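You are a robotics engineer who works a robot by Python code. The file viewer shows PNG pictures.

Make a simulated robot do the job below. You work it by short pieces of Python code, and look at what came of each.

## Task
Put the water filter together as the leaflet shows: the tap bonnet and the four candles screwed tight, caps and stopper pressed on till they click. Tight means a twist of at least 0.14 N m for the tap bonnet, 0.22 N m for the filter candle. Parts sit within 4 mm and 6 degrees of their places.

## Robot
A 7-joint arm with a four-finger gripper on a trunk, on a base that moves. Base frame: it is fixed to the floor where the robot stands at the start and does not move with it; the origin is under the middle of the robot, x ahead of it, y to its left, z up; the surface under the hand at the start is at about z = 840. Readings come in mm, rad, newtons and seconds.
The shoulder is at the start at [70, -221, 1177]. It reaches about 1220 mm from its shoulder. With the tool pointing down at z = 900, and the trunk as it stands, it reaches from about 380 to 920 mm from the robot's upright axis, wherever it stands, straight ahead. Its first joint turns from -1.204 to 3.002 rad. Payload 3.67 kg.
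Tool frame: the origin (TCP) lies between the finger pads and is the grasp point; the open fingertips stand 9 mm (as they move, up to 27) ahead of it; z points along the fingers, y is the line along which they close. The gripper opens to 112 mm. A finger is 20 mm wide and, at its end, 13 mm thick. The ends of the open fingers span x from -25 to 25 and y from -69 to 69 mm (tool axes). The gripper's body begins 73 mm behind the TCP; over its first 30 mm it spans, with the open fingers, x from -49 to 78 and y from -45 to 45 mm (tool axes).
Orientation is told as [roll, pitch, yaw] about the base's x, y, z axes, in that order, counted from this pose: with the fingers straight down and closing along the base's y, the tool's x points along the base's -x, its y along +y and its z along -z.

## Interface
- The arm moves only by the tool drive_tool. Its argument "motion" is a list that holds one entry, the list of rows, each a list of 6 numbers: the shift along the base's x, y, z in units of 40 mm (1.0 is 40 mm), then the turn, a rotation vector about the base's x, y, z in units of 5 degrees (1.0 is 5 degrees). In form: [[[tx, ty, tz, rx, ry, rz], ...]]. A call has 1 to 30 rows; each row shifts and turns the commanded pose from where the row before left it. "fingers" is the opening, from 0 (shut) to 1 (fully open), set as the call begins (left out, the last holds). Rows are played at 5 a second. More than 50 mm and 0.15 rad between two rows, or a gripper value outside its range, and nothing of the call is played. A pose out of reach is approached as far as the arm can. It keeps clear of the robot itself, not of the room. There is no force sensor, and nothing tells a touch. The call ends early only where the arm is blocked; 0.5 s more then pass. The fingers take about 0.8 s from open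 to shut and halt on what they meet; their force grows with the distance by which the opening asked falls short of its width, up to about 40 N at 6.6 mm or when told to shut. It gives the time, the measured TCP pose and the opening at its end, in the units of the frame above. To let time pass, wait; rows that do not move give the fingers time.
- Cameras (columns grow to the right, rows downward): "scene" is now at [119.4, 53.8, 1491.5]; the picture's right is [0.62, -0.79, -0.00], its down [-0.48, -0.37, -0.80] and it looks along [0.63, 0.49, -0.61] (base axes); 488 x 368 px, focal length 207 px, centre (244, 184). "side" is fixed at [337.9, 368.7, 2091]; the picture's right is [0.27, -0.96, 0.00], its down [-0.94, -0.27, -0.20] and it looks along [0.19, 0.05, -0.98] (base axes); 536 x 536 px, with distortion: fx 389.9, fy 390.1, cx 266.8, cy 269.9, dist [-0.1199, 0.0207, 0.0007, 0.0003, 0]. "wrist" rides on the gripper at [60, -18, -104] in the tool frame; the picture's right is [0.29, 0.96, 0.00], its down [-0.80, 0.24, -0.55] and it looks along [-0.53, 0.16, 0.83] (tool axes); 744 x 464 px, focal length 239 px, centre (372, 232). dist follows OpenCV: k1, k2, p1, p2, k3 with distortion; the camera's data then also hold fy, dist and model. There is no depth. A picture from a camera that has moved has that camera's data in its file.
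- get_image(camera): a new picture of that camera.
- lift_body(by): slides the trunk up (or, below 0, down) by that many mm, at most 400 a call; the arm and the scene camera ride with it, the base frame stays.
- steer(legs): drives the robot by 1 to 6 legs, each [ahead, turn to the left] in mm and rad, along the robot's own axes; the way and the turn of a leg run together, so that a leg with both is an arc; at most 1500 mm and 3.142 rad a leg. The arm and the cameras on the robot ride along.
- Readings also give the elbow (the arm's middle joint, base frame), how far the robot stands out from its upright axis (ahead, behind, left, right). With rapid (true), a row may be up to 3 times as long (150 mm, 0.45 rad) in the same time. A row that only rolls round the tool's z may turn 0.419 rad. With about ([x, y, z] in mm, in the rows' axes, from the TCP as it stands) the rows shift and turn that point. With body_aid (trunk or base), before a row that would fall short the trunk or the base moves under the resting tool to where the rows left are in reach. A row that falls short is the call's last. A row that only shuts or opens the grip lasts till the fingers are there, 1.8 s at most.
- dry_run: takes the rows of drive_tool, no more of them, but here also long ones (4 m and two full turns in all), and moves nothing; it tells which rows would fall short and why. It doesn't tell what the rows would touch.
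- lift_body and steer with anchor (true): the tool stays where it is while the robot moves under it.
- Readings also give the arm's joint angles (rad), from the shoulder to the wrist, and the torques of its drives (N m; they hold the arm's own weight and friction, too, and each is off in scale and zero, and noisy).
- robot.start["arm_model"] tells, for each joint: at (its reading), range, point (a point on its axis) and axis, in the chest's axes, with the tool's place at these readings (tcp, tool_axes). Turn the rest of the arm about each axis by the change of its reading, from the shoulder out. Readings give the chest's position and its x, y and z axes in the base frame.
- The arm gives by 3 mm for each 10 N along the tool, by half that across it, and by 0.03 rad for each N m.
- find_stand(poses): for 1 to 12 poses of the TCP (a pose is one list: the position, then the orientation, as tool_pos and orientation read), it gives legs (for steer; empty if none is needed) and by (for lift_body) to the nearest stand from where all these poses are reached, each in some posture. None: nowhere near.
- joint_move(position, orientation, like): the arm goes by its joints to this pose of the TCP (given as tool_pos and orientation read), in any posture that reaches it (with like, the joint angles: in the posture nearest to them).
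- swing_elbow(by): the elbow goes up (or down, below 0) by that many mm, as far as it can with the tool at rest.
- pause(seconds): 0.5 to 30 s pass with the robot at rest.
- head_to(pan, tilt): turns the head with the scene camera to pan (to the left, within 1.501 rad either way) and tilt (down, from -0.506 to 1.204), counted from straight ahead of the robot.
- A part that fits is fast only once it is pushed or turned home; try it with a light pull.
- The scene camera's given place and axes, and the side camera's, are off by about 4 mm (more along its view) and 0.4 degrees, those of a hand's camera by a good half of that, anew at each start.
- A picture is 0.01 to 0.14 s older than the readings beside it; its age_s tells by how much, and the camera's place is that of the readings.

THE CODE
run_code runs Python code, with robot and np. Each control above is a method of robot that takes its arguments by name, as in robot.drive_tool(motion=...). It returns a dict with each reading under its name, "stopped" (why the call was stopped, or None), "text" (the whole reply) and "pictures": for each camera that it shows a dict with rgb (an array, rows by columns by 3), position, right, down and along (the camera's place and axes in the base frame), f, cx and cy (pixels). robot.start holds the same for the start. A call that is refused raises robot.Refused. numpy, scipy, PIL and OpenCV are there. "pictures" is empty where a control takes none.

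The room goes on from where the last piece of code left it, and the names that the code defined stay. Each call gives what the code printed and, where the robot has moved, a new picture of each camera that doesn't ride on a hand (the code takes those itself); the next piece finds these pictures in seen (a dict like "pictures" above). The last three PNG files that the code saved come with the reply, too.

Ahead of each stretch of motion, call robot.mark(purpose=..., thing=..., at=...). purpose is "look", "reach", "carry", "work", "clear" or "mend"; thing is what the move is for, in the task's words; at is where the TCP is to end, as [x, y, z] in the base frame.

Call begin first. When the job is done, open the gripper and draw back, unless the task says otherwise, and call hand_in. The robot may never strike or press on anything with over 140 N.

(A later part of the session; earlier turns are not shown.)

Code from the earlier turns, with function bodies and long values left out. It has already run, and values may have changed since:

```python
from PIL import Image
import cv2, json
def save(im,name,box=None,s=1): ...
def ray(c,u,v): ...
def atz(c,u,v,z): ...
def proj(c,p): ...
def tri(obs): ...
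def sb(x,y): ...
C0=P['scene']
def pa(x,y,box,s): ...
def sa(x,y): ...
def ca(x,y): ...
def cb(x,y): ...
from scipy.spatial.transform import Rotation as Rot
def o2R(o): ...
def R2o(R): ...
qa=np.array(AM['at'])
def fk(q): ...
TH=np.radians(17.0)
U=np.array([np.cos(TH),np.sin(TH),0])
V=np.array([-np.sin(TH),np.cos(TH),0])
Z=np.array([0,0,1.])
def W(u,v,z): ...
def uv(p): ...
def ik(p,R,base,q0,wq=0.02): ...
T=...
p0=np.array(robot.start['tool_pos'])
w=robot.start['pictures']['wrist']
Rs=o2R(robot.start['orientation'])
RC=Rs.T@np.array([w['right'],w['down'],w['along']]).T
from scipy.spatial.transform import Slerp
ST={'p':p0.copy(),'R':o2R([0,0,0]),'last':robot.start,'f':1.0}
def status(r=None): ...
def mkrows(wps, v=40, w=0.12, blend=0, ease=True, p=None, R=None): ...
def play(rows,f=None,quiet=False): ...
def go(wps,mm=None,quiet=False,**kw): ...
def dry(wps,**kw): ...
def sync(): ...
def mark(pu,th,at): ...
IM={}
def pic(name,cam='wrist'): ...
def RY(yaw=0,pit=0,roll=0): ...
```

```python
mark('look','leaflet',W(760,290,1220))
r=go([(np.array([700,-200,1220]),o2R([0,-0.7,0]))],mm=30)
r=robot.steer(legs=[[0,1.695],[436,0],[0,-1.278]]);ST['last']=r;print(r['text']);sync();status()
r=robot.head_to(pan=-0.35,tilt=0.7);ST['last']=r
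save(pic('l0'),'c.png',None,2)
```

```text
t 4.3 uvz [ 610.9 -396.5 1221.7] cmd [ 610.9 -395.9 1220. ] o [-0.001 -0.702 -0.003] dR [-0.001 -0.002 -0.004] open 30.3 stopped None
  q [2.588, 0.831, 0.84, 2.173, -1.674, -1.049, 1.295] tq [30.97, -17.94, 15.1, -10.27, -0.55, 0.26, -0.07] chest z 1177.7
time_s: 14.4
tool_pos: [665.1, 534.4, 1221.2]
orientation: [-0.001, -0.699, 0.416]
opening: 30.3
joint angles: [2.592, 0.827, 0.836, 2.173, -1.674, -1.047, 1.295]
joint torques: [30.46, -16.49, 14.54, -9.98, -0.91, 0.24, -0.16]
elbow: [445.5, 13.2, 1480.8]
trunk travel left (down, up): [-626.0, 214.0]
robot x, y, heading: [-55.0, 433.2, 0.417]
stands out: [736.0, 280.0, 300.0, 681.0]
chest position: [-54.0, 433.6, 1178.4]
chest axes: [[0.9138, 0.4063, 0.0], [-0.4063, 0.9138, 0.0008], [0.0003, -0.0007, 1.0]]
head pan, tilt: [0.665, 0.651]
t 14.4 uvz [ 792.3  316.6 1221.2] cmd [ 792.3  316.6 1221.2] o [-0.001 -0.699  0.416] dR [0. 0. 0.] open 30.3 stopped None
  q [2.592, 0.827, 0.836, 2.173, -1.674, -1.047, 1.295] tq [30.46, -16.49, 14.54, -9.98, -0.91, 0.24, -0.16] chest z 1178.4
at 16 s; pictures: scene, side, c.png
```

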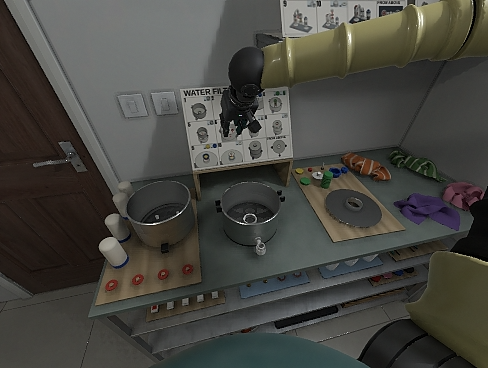

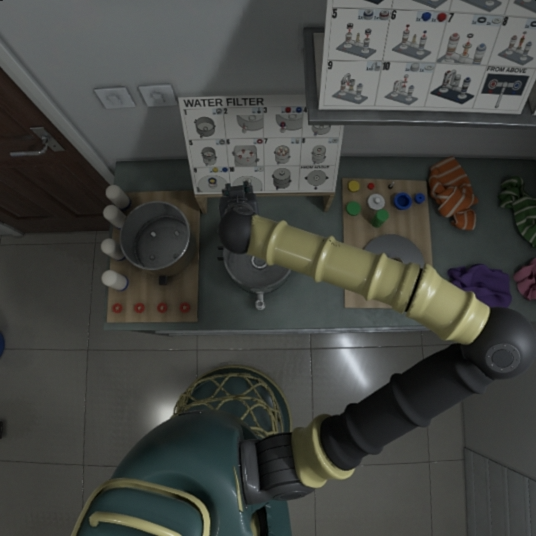

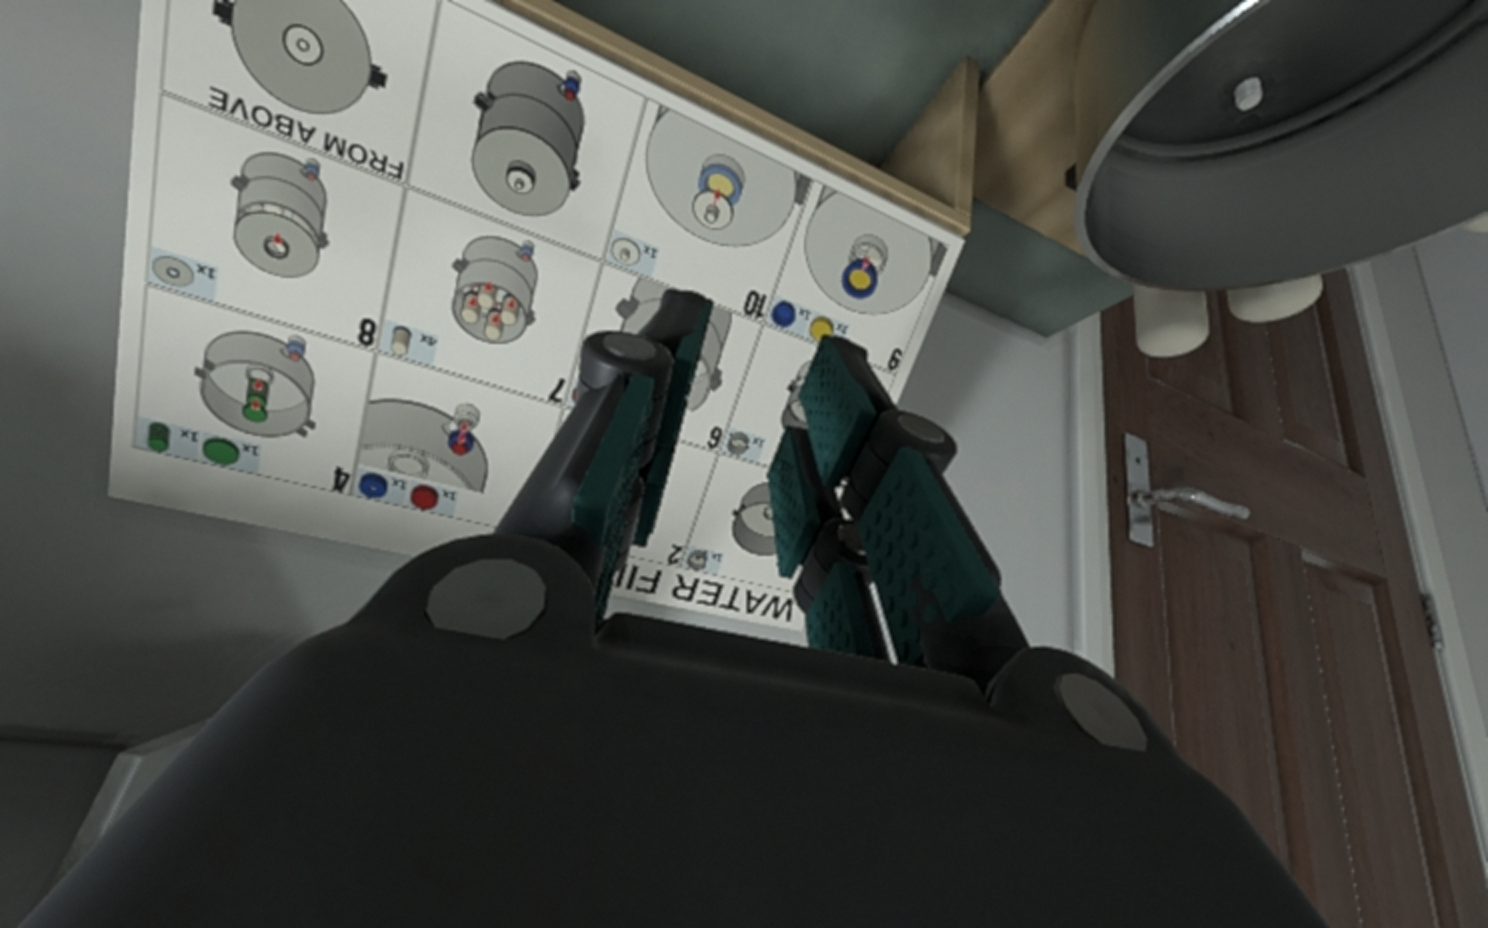

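```python
def rectify(c,o,ex,ey,wd,ht,s):
    xs,ys=np.meshgrid(np.arange(int(wd*s))/s,np.arange(int(ht*s))/s)
    pts=o+xs.reshape(-1,1)*ex+ys.reshape(-1,1)*ey
    px=proj(c,pts).reshape(xs.shape+(2,)).astype(np.float32)
    return cv2.remap(c['rgb'],px[...,0],px[...,1],cv2.INTER_LANCZOS4)
LO=W(1034,465,1268);LX=-V;LY=-(0.506*U+0.863*Z)
a=rectify(IM['l0'],LO-10*LX-10*LY,LX,LY,440,320,3.4);save(a,'a.png')
a=rectify(IM['l0'],LO+200*LX+20*LY,LX,LY,220,190,7);save(a,'b.png')
a=rectify(IM['l0'],LO+0*LX+195*LY,LX,LY,320,110,5);save(a,'c.png')
```

```text
at 16 s; pictures: a.png, b.png, c.png
```

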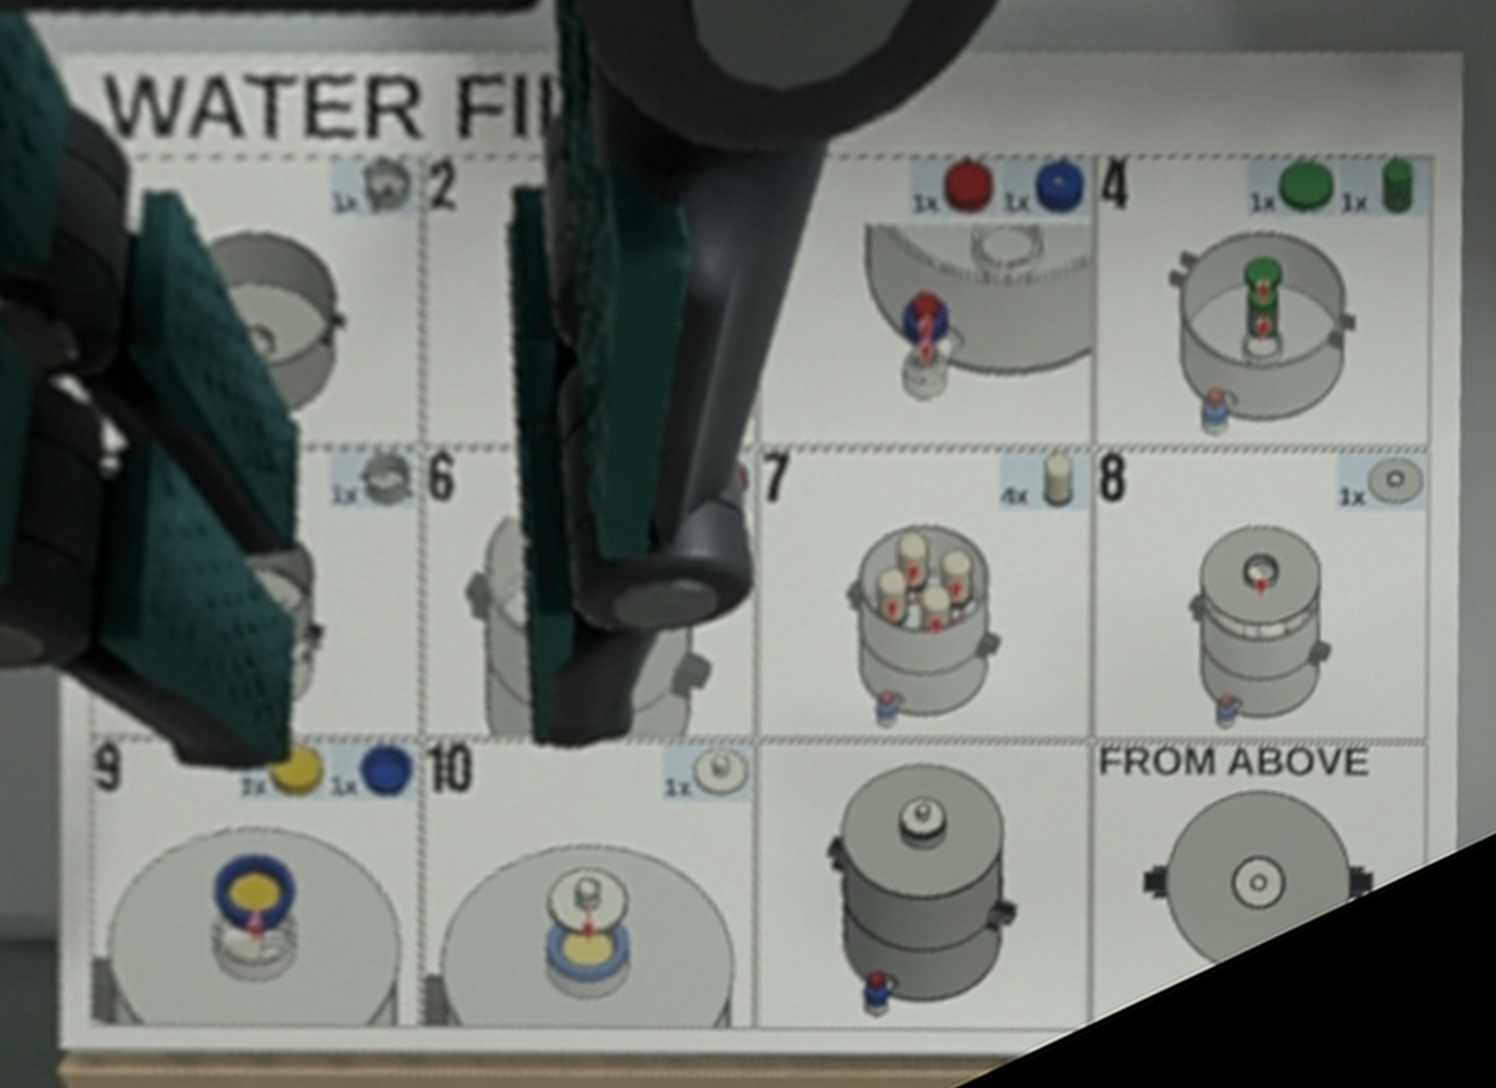

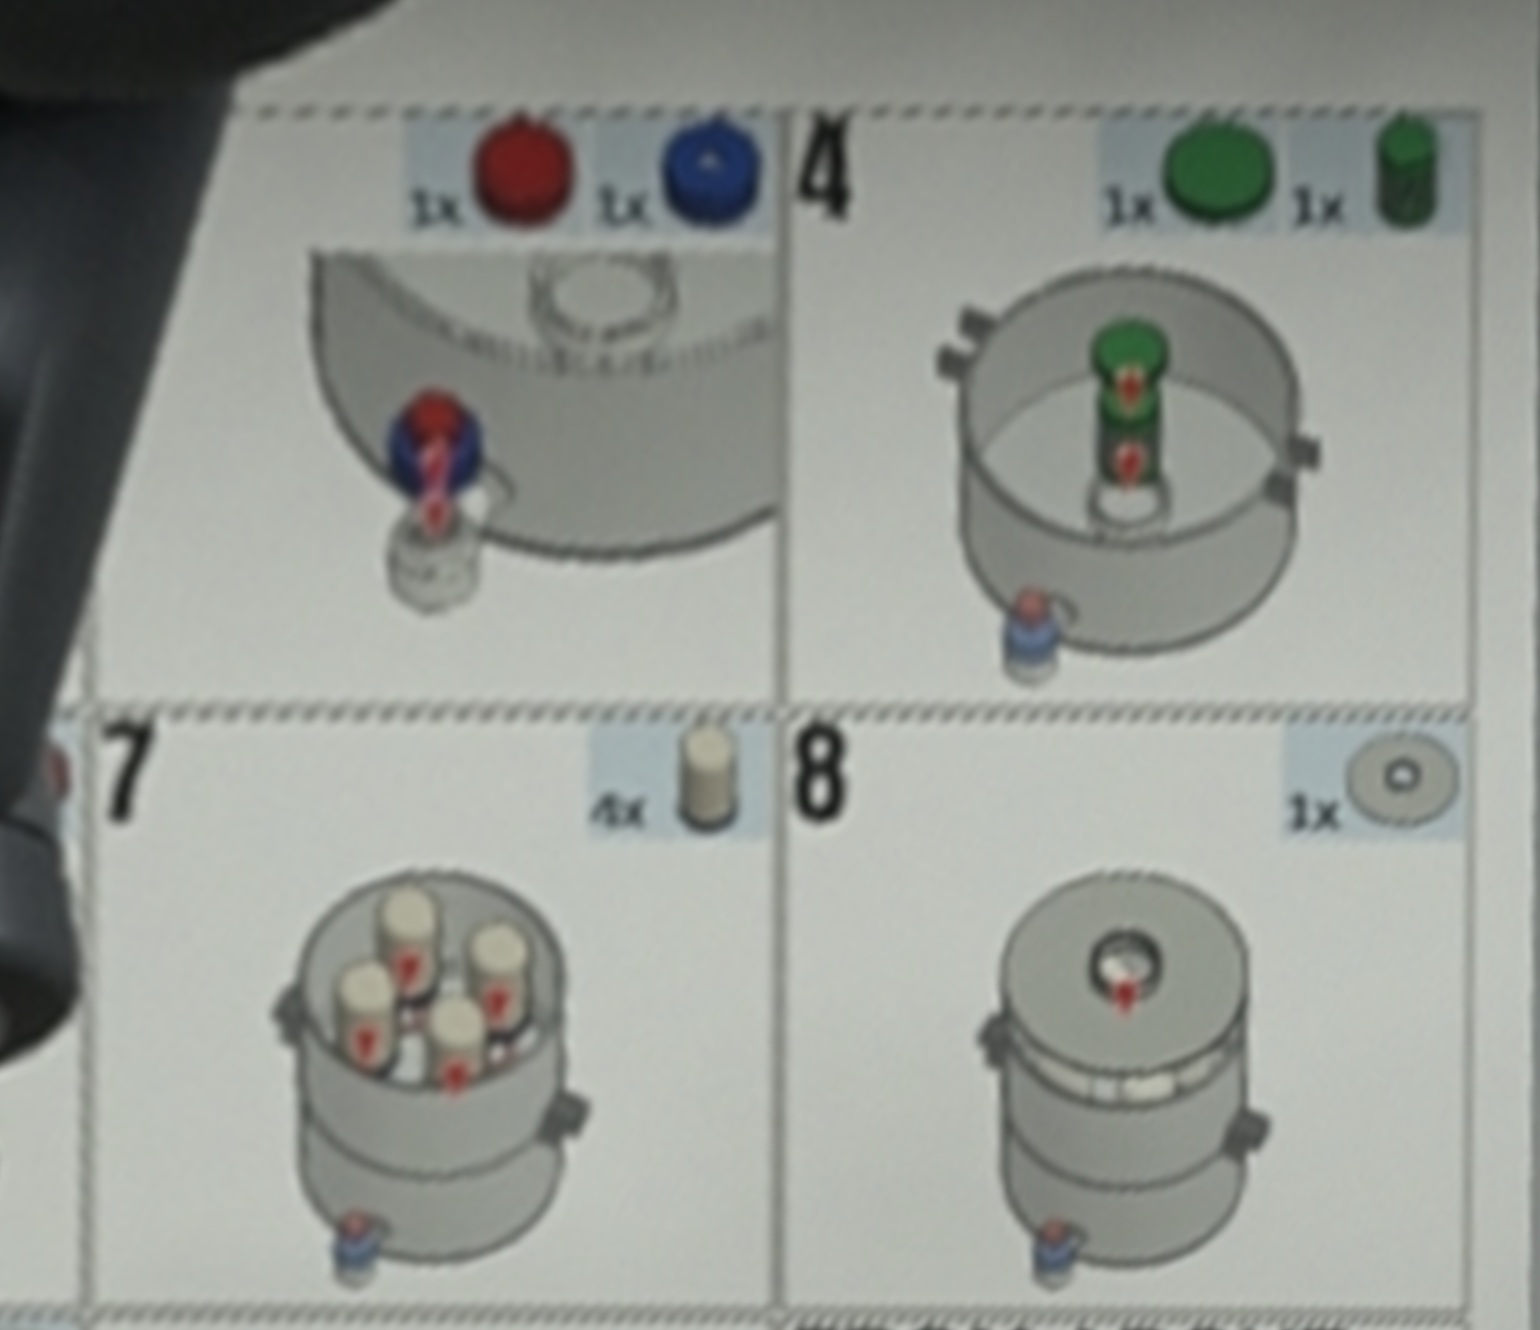

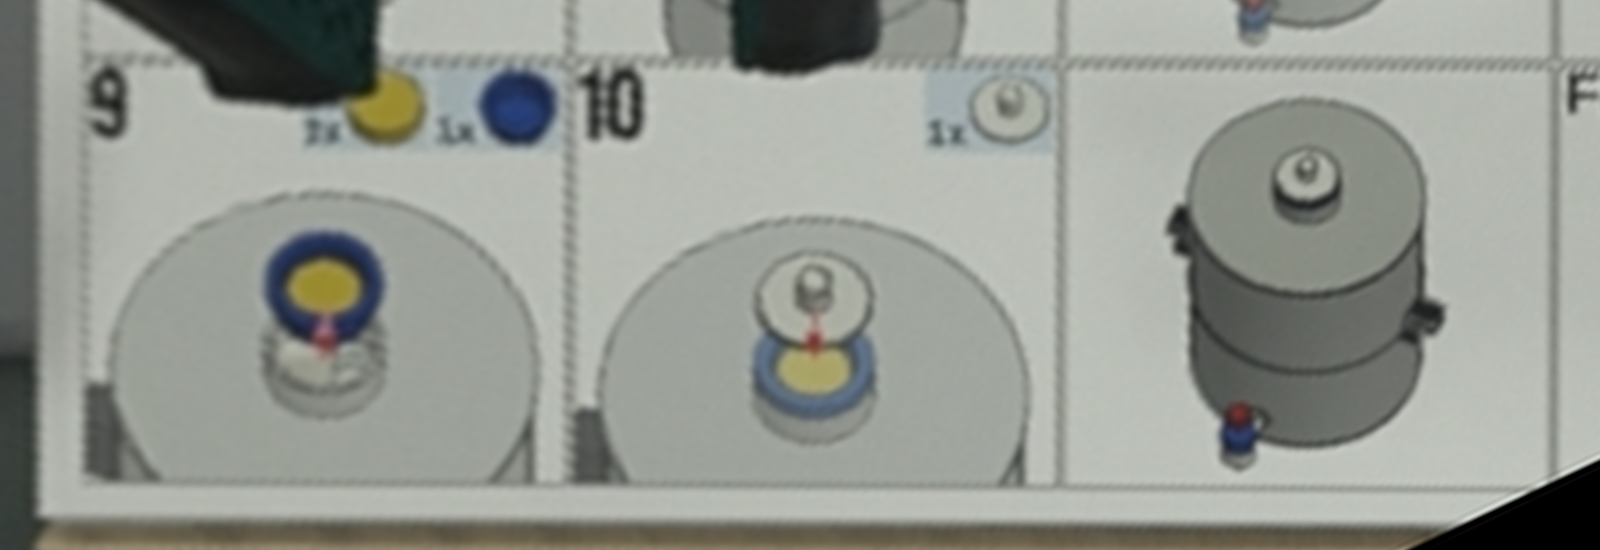

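```python
mark('reach','tap stem',W(975,-182,910))
r=go([(W(815,120,1170),RY(0.0,0.6))])
c=pic('l1')
save(c,'a.png',None,2)
a=rectify(c,LO+0*LX+20*LY,LX,LY,220,290,5);save(a,'b.png')
save(r['pictures']['scene'],'c.png',(85,160,400,320),5)
IM['s1']=r['pictures']['scene']
print(r['pictures'].keys())
```

```text
t 18.2 uvz [ 818.   122.1 1168.4] cmd [ 815.  120. 1170.] o [ 0.001 -0.604  0.298] dR [ 0.002 -0.004  0.002] open 30.3 stopped None
  q [2.667, 1.15, 0.66, 2.114, -1.681, -1.138, 1.007] tq [26.66, -28.54, 17.64, -7.67, -0.6, 0.53, -0.17] chest z 1177.9
Traceback (most recent call last):
  File "code10", line 7, in <module>
    save(r['pictures']['scene'],'c.png',(85,160,400,320),5)
         ~~~~~~~~~~~~~^^^^^^^^^
KeyError: 'scene'
at 18 s; pictures: scene, side, a.png, b.png
```

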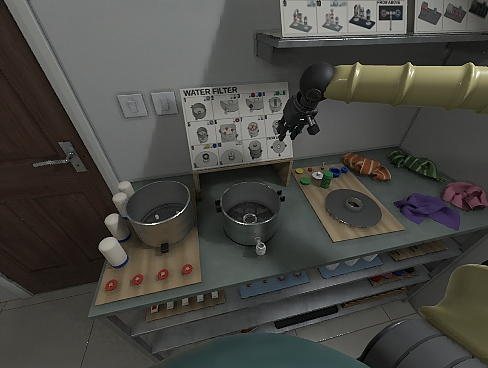

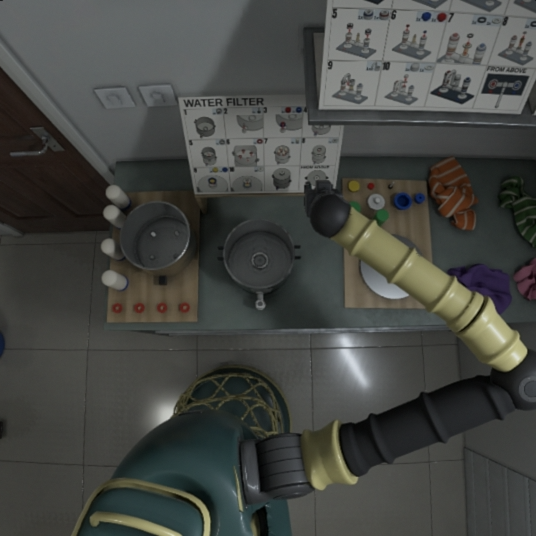

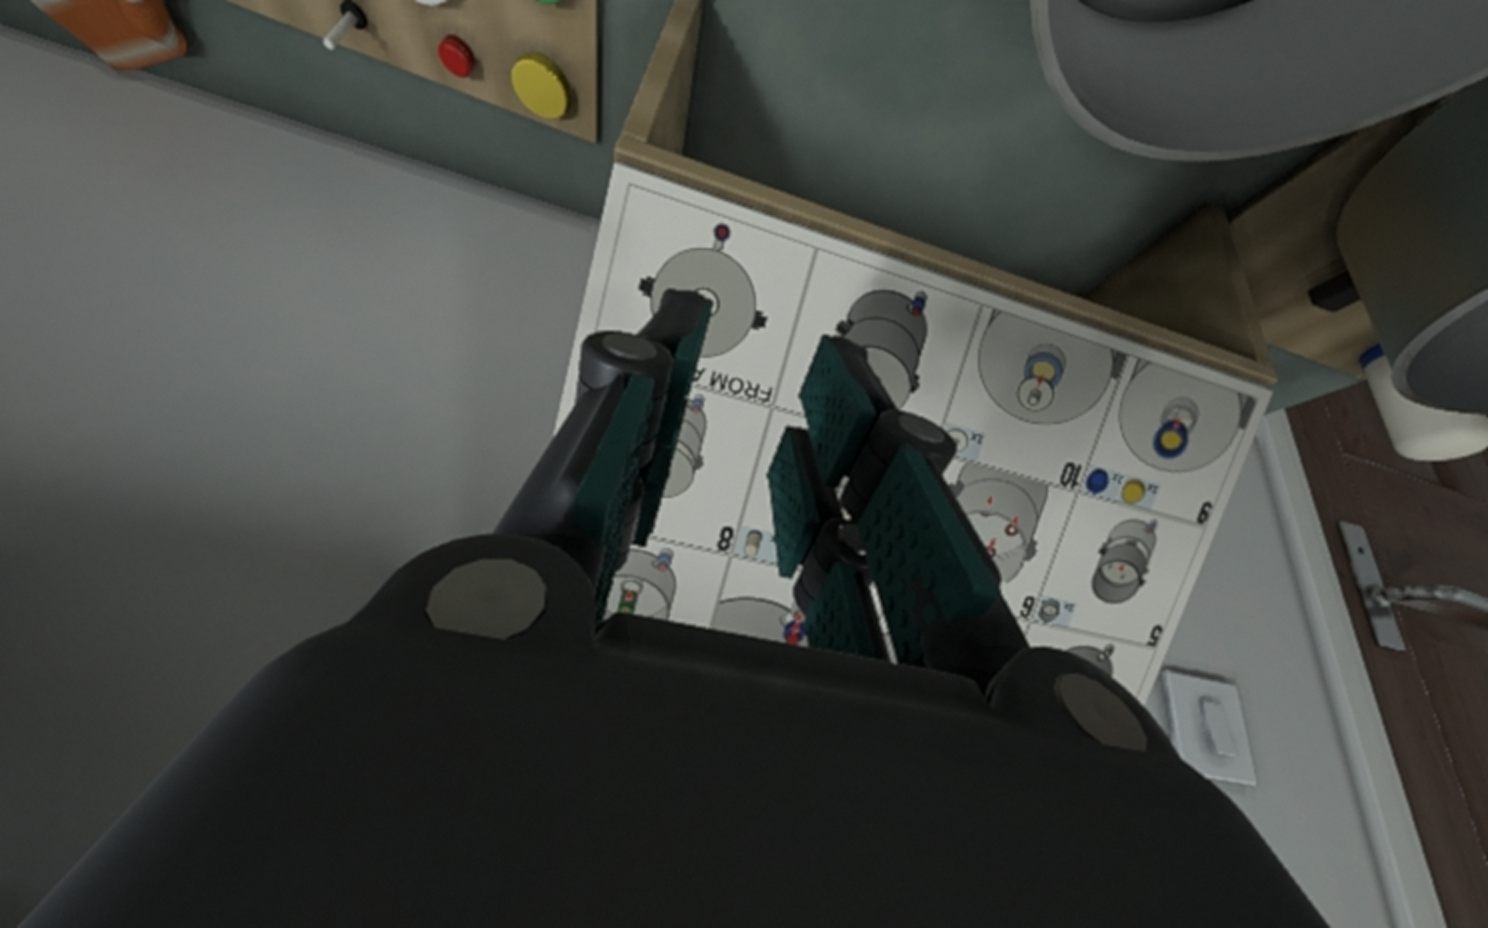

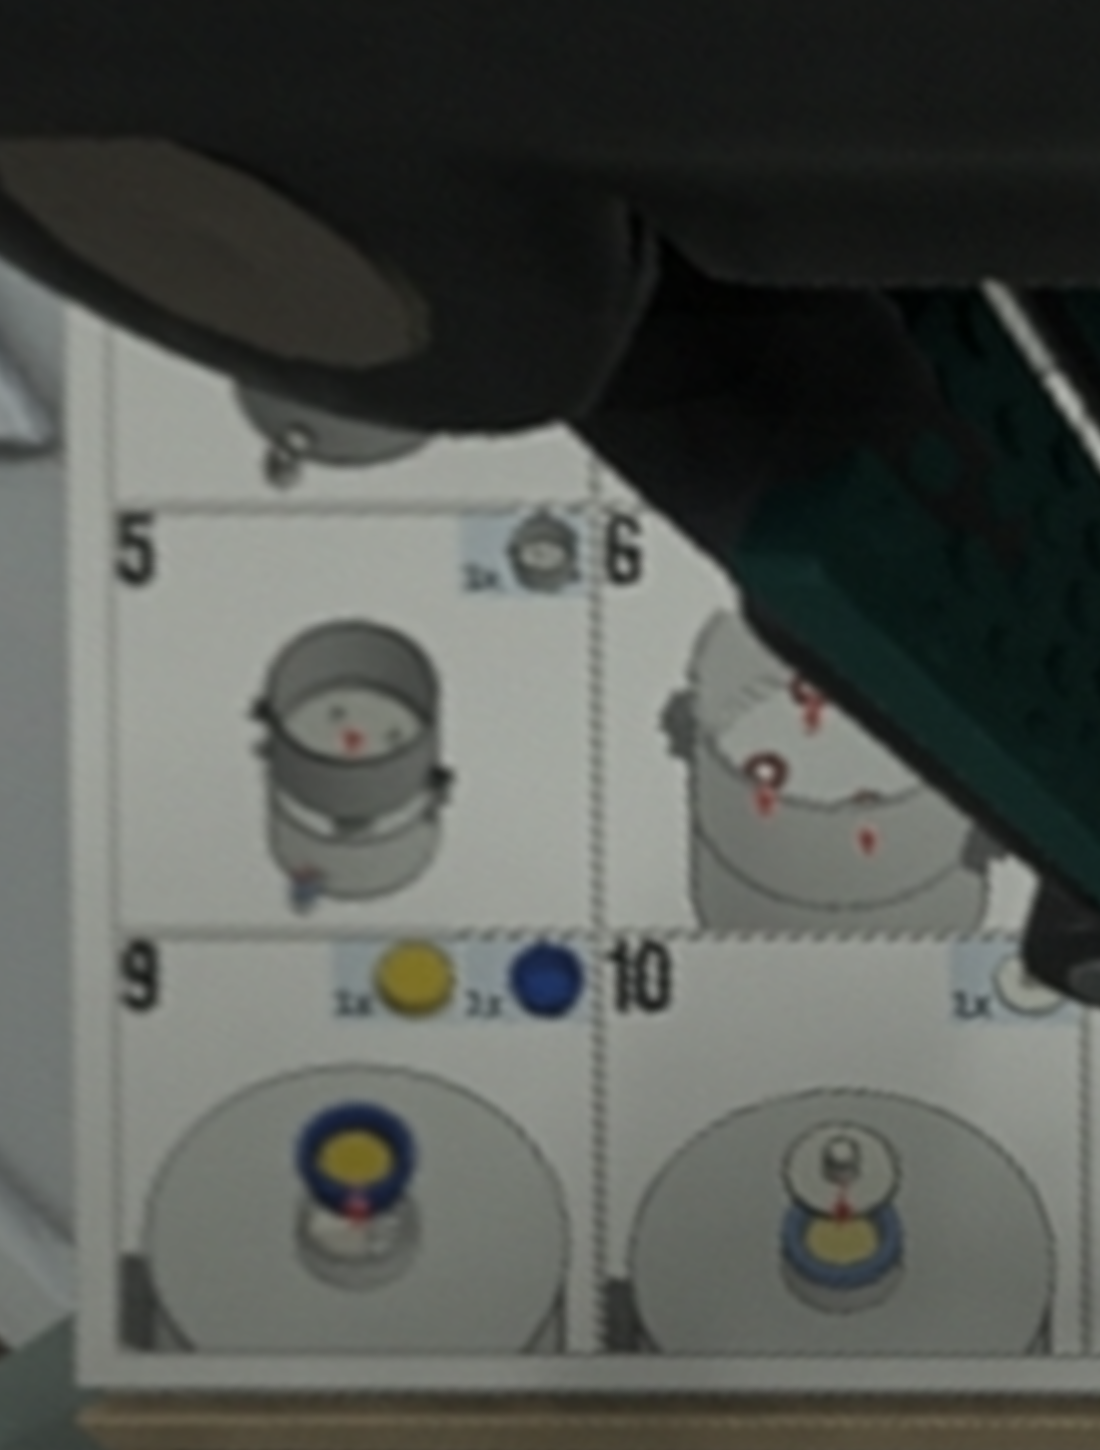

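```python
IM['s1']=pic('s1','scene')
r=go([(W(850,-50,1100),RY(0,0.3)),(W(950,-165,1000),RY(0,0))],blend=60)
c=pic('t0');save(c,'a.png',None,2)
print(r.keys())
```

```text
t 21.7 uvz [ 952.4 -164.2  999.2] cmd [ 950. -165. 1000.] o [ 0.002 -0.005  0.298] dR [ 0.003 -0.004  0.001] open 30.3 stopped None
  q [2.187, 1.009, 0.618, 1.19, -1.114, -1.323, 0.093] tq [40.49, -23.54, 15.23, -8.37, 0.07, 0.07, -0.13] chest z 1176.7
dict_keys(['stopped', 'text', 'time_s', 'tool_pos', 'orientation', 'opening', 'joint angles', 'joint torques', 'elbow', "joints allow a turn about the tool's z of", 'trunk travel left (down, up)', 'robot x, y, heading', 'stands out', 'chest position', 'chest axes', 'head pan, tilt', 'pictures'])
at 22 s; pictures: scene, side, a.png
```

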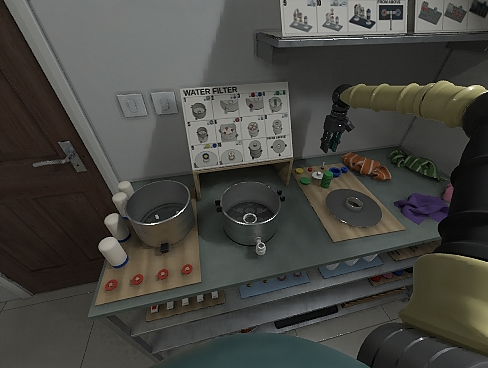

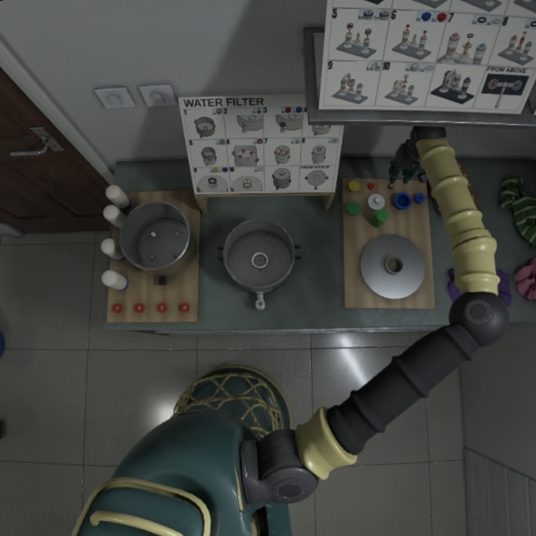

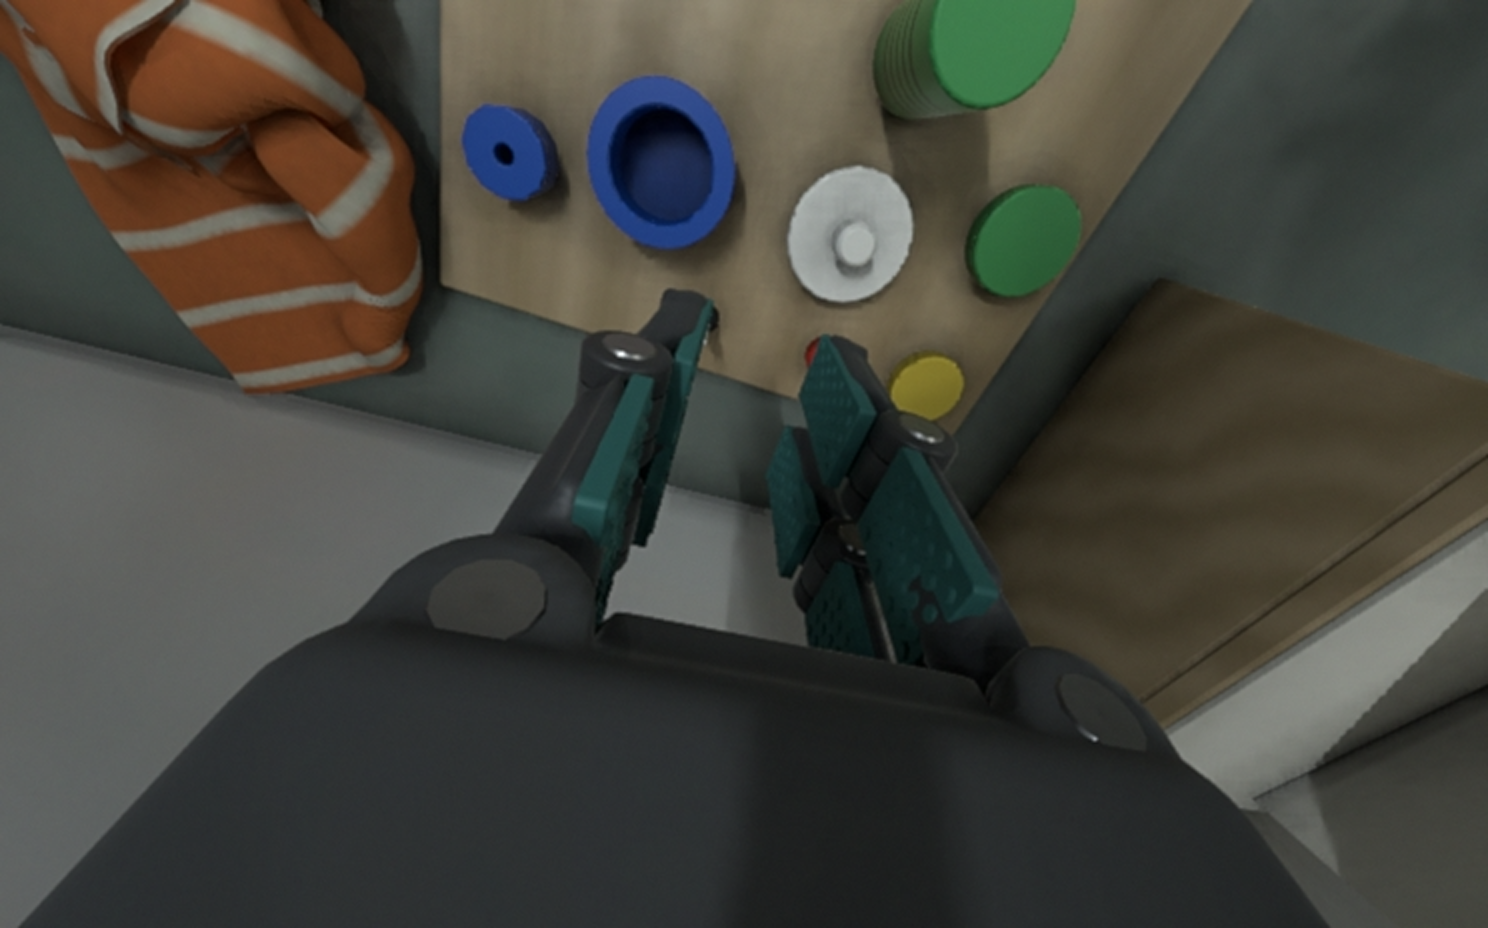

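```python
print(r["joints allow a turn about the tool's z of"])
w0=dict(robot.start['pictures']['wrist']);w0['tool_pos']=p0;w0['tool_R']=Rs;w0['opening']=112;IM['w0']=w0
for n in ['w0','l0','l1','t0']:
    c=IM[n];Rt=c['tool_R'];Rc=np.array([c['right'],c['down'],c['along']]).T
    print(n,(Rt.T@(c['position']-c['tool_pos'])).round(2),Rot.from_matrix(Rt.T@Rc@RC.T).as_rotvec().round(4))
def grid(c,name,box,s=8,step=10,pts=None,gain=1.0,curves=None):
    a=c['rgb'][box[1]:box[3],box[0]:box[2]]
    a=cv2.resize(a,None,fx=s,fy=s,interpolation=cv2.INTER_CUBIC)
    if gain!=1: a=(255*(a/255.)**(1/gain)).astype(np.uint8)
    a=np.ascontiguousarray(a)
    if step:
      for x in range((box[0]//step+1)*step,box[2],step):
        X=int((x-box[0]+.5)*s);cv2.line(a,(X,0),(X,8),(255,255,0),1);cv2.putText(a,str(x),(X-12,20),0,0.4,(255,255,0),1)
        for y in range((box[1]//step+1)*step,box[3],step):
            cv2.circle(a,(X,int((y-box[1]+.5)*s)),1,(255,255,0),-1)
      for y in range((box[1]//step+1)*step,box[3],step):
        Y=int((y-box[1]+.5)*s);cv2.putText(a,str(y),(2,Y+4),0,0.4,(255,255,0),1)
    if pts is not None:
        for x,y in pts:
            if abs(x)<3000 and abs(y)<3000: cv2.circle(a,(int((x-box[0]+.5)*s),int((y-box[1]+.5)*s)),2,(255,0,255),-1)
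    if name: Image.fromarray(a).save(name)
    return a
grid(IM['l1'],'a.png',(280,135,490,330),7,gain=1.6)
grid(IM['w0'],'b.png',(430,190,620,350),8,gain=1.6)
grid(IM['w0'],'c.png',(90,115,290,280),8,gain=1.6)
```

```text
[3.84, -3.142]
w0 [  60.52  -19.04 -104.72] [0. 0. 0.]
l0 [  63.27  -19.91 -103.46] [0.0026 0.0014 0.0012]
l1 [  61.2   -19.75 -102.76] [ 0.0011 -0.0007 -0.0015]
t0 [  59.24  -18.26 -103.03] [0.0008 0.0037 0.0008]
at 22 s; pictures: a.png, b.png, c.png
```

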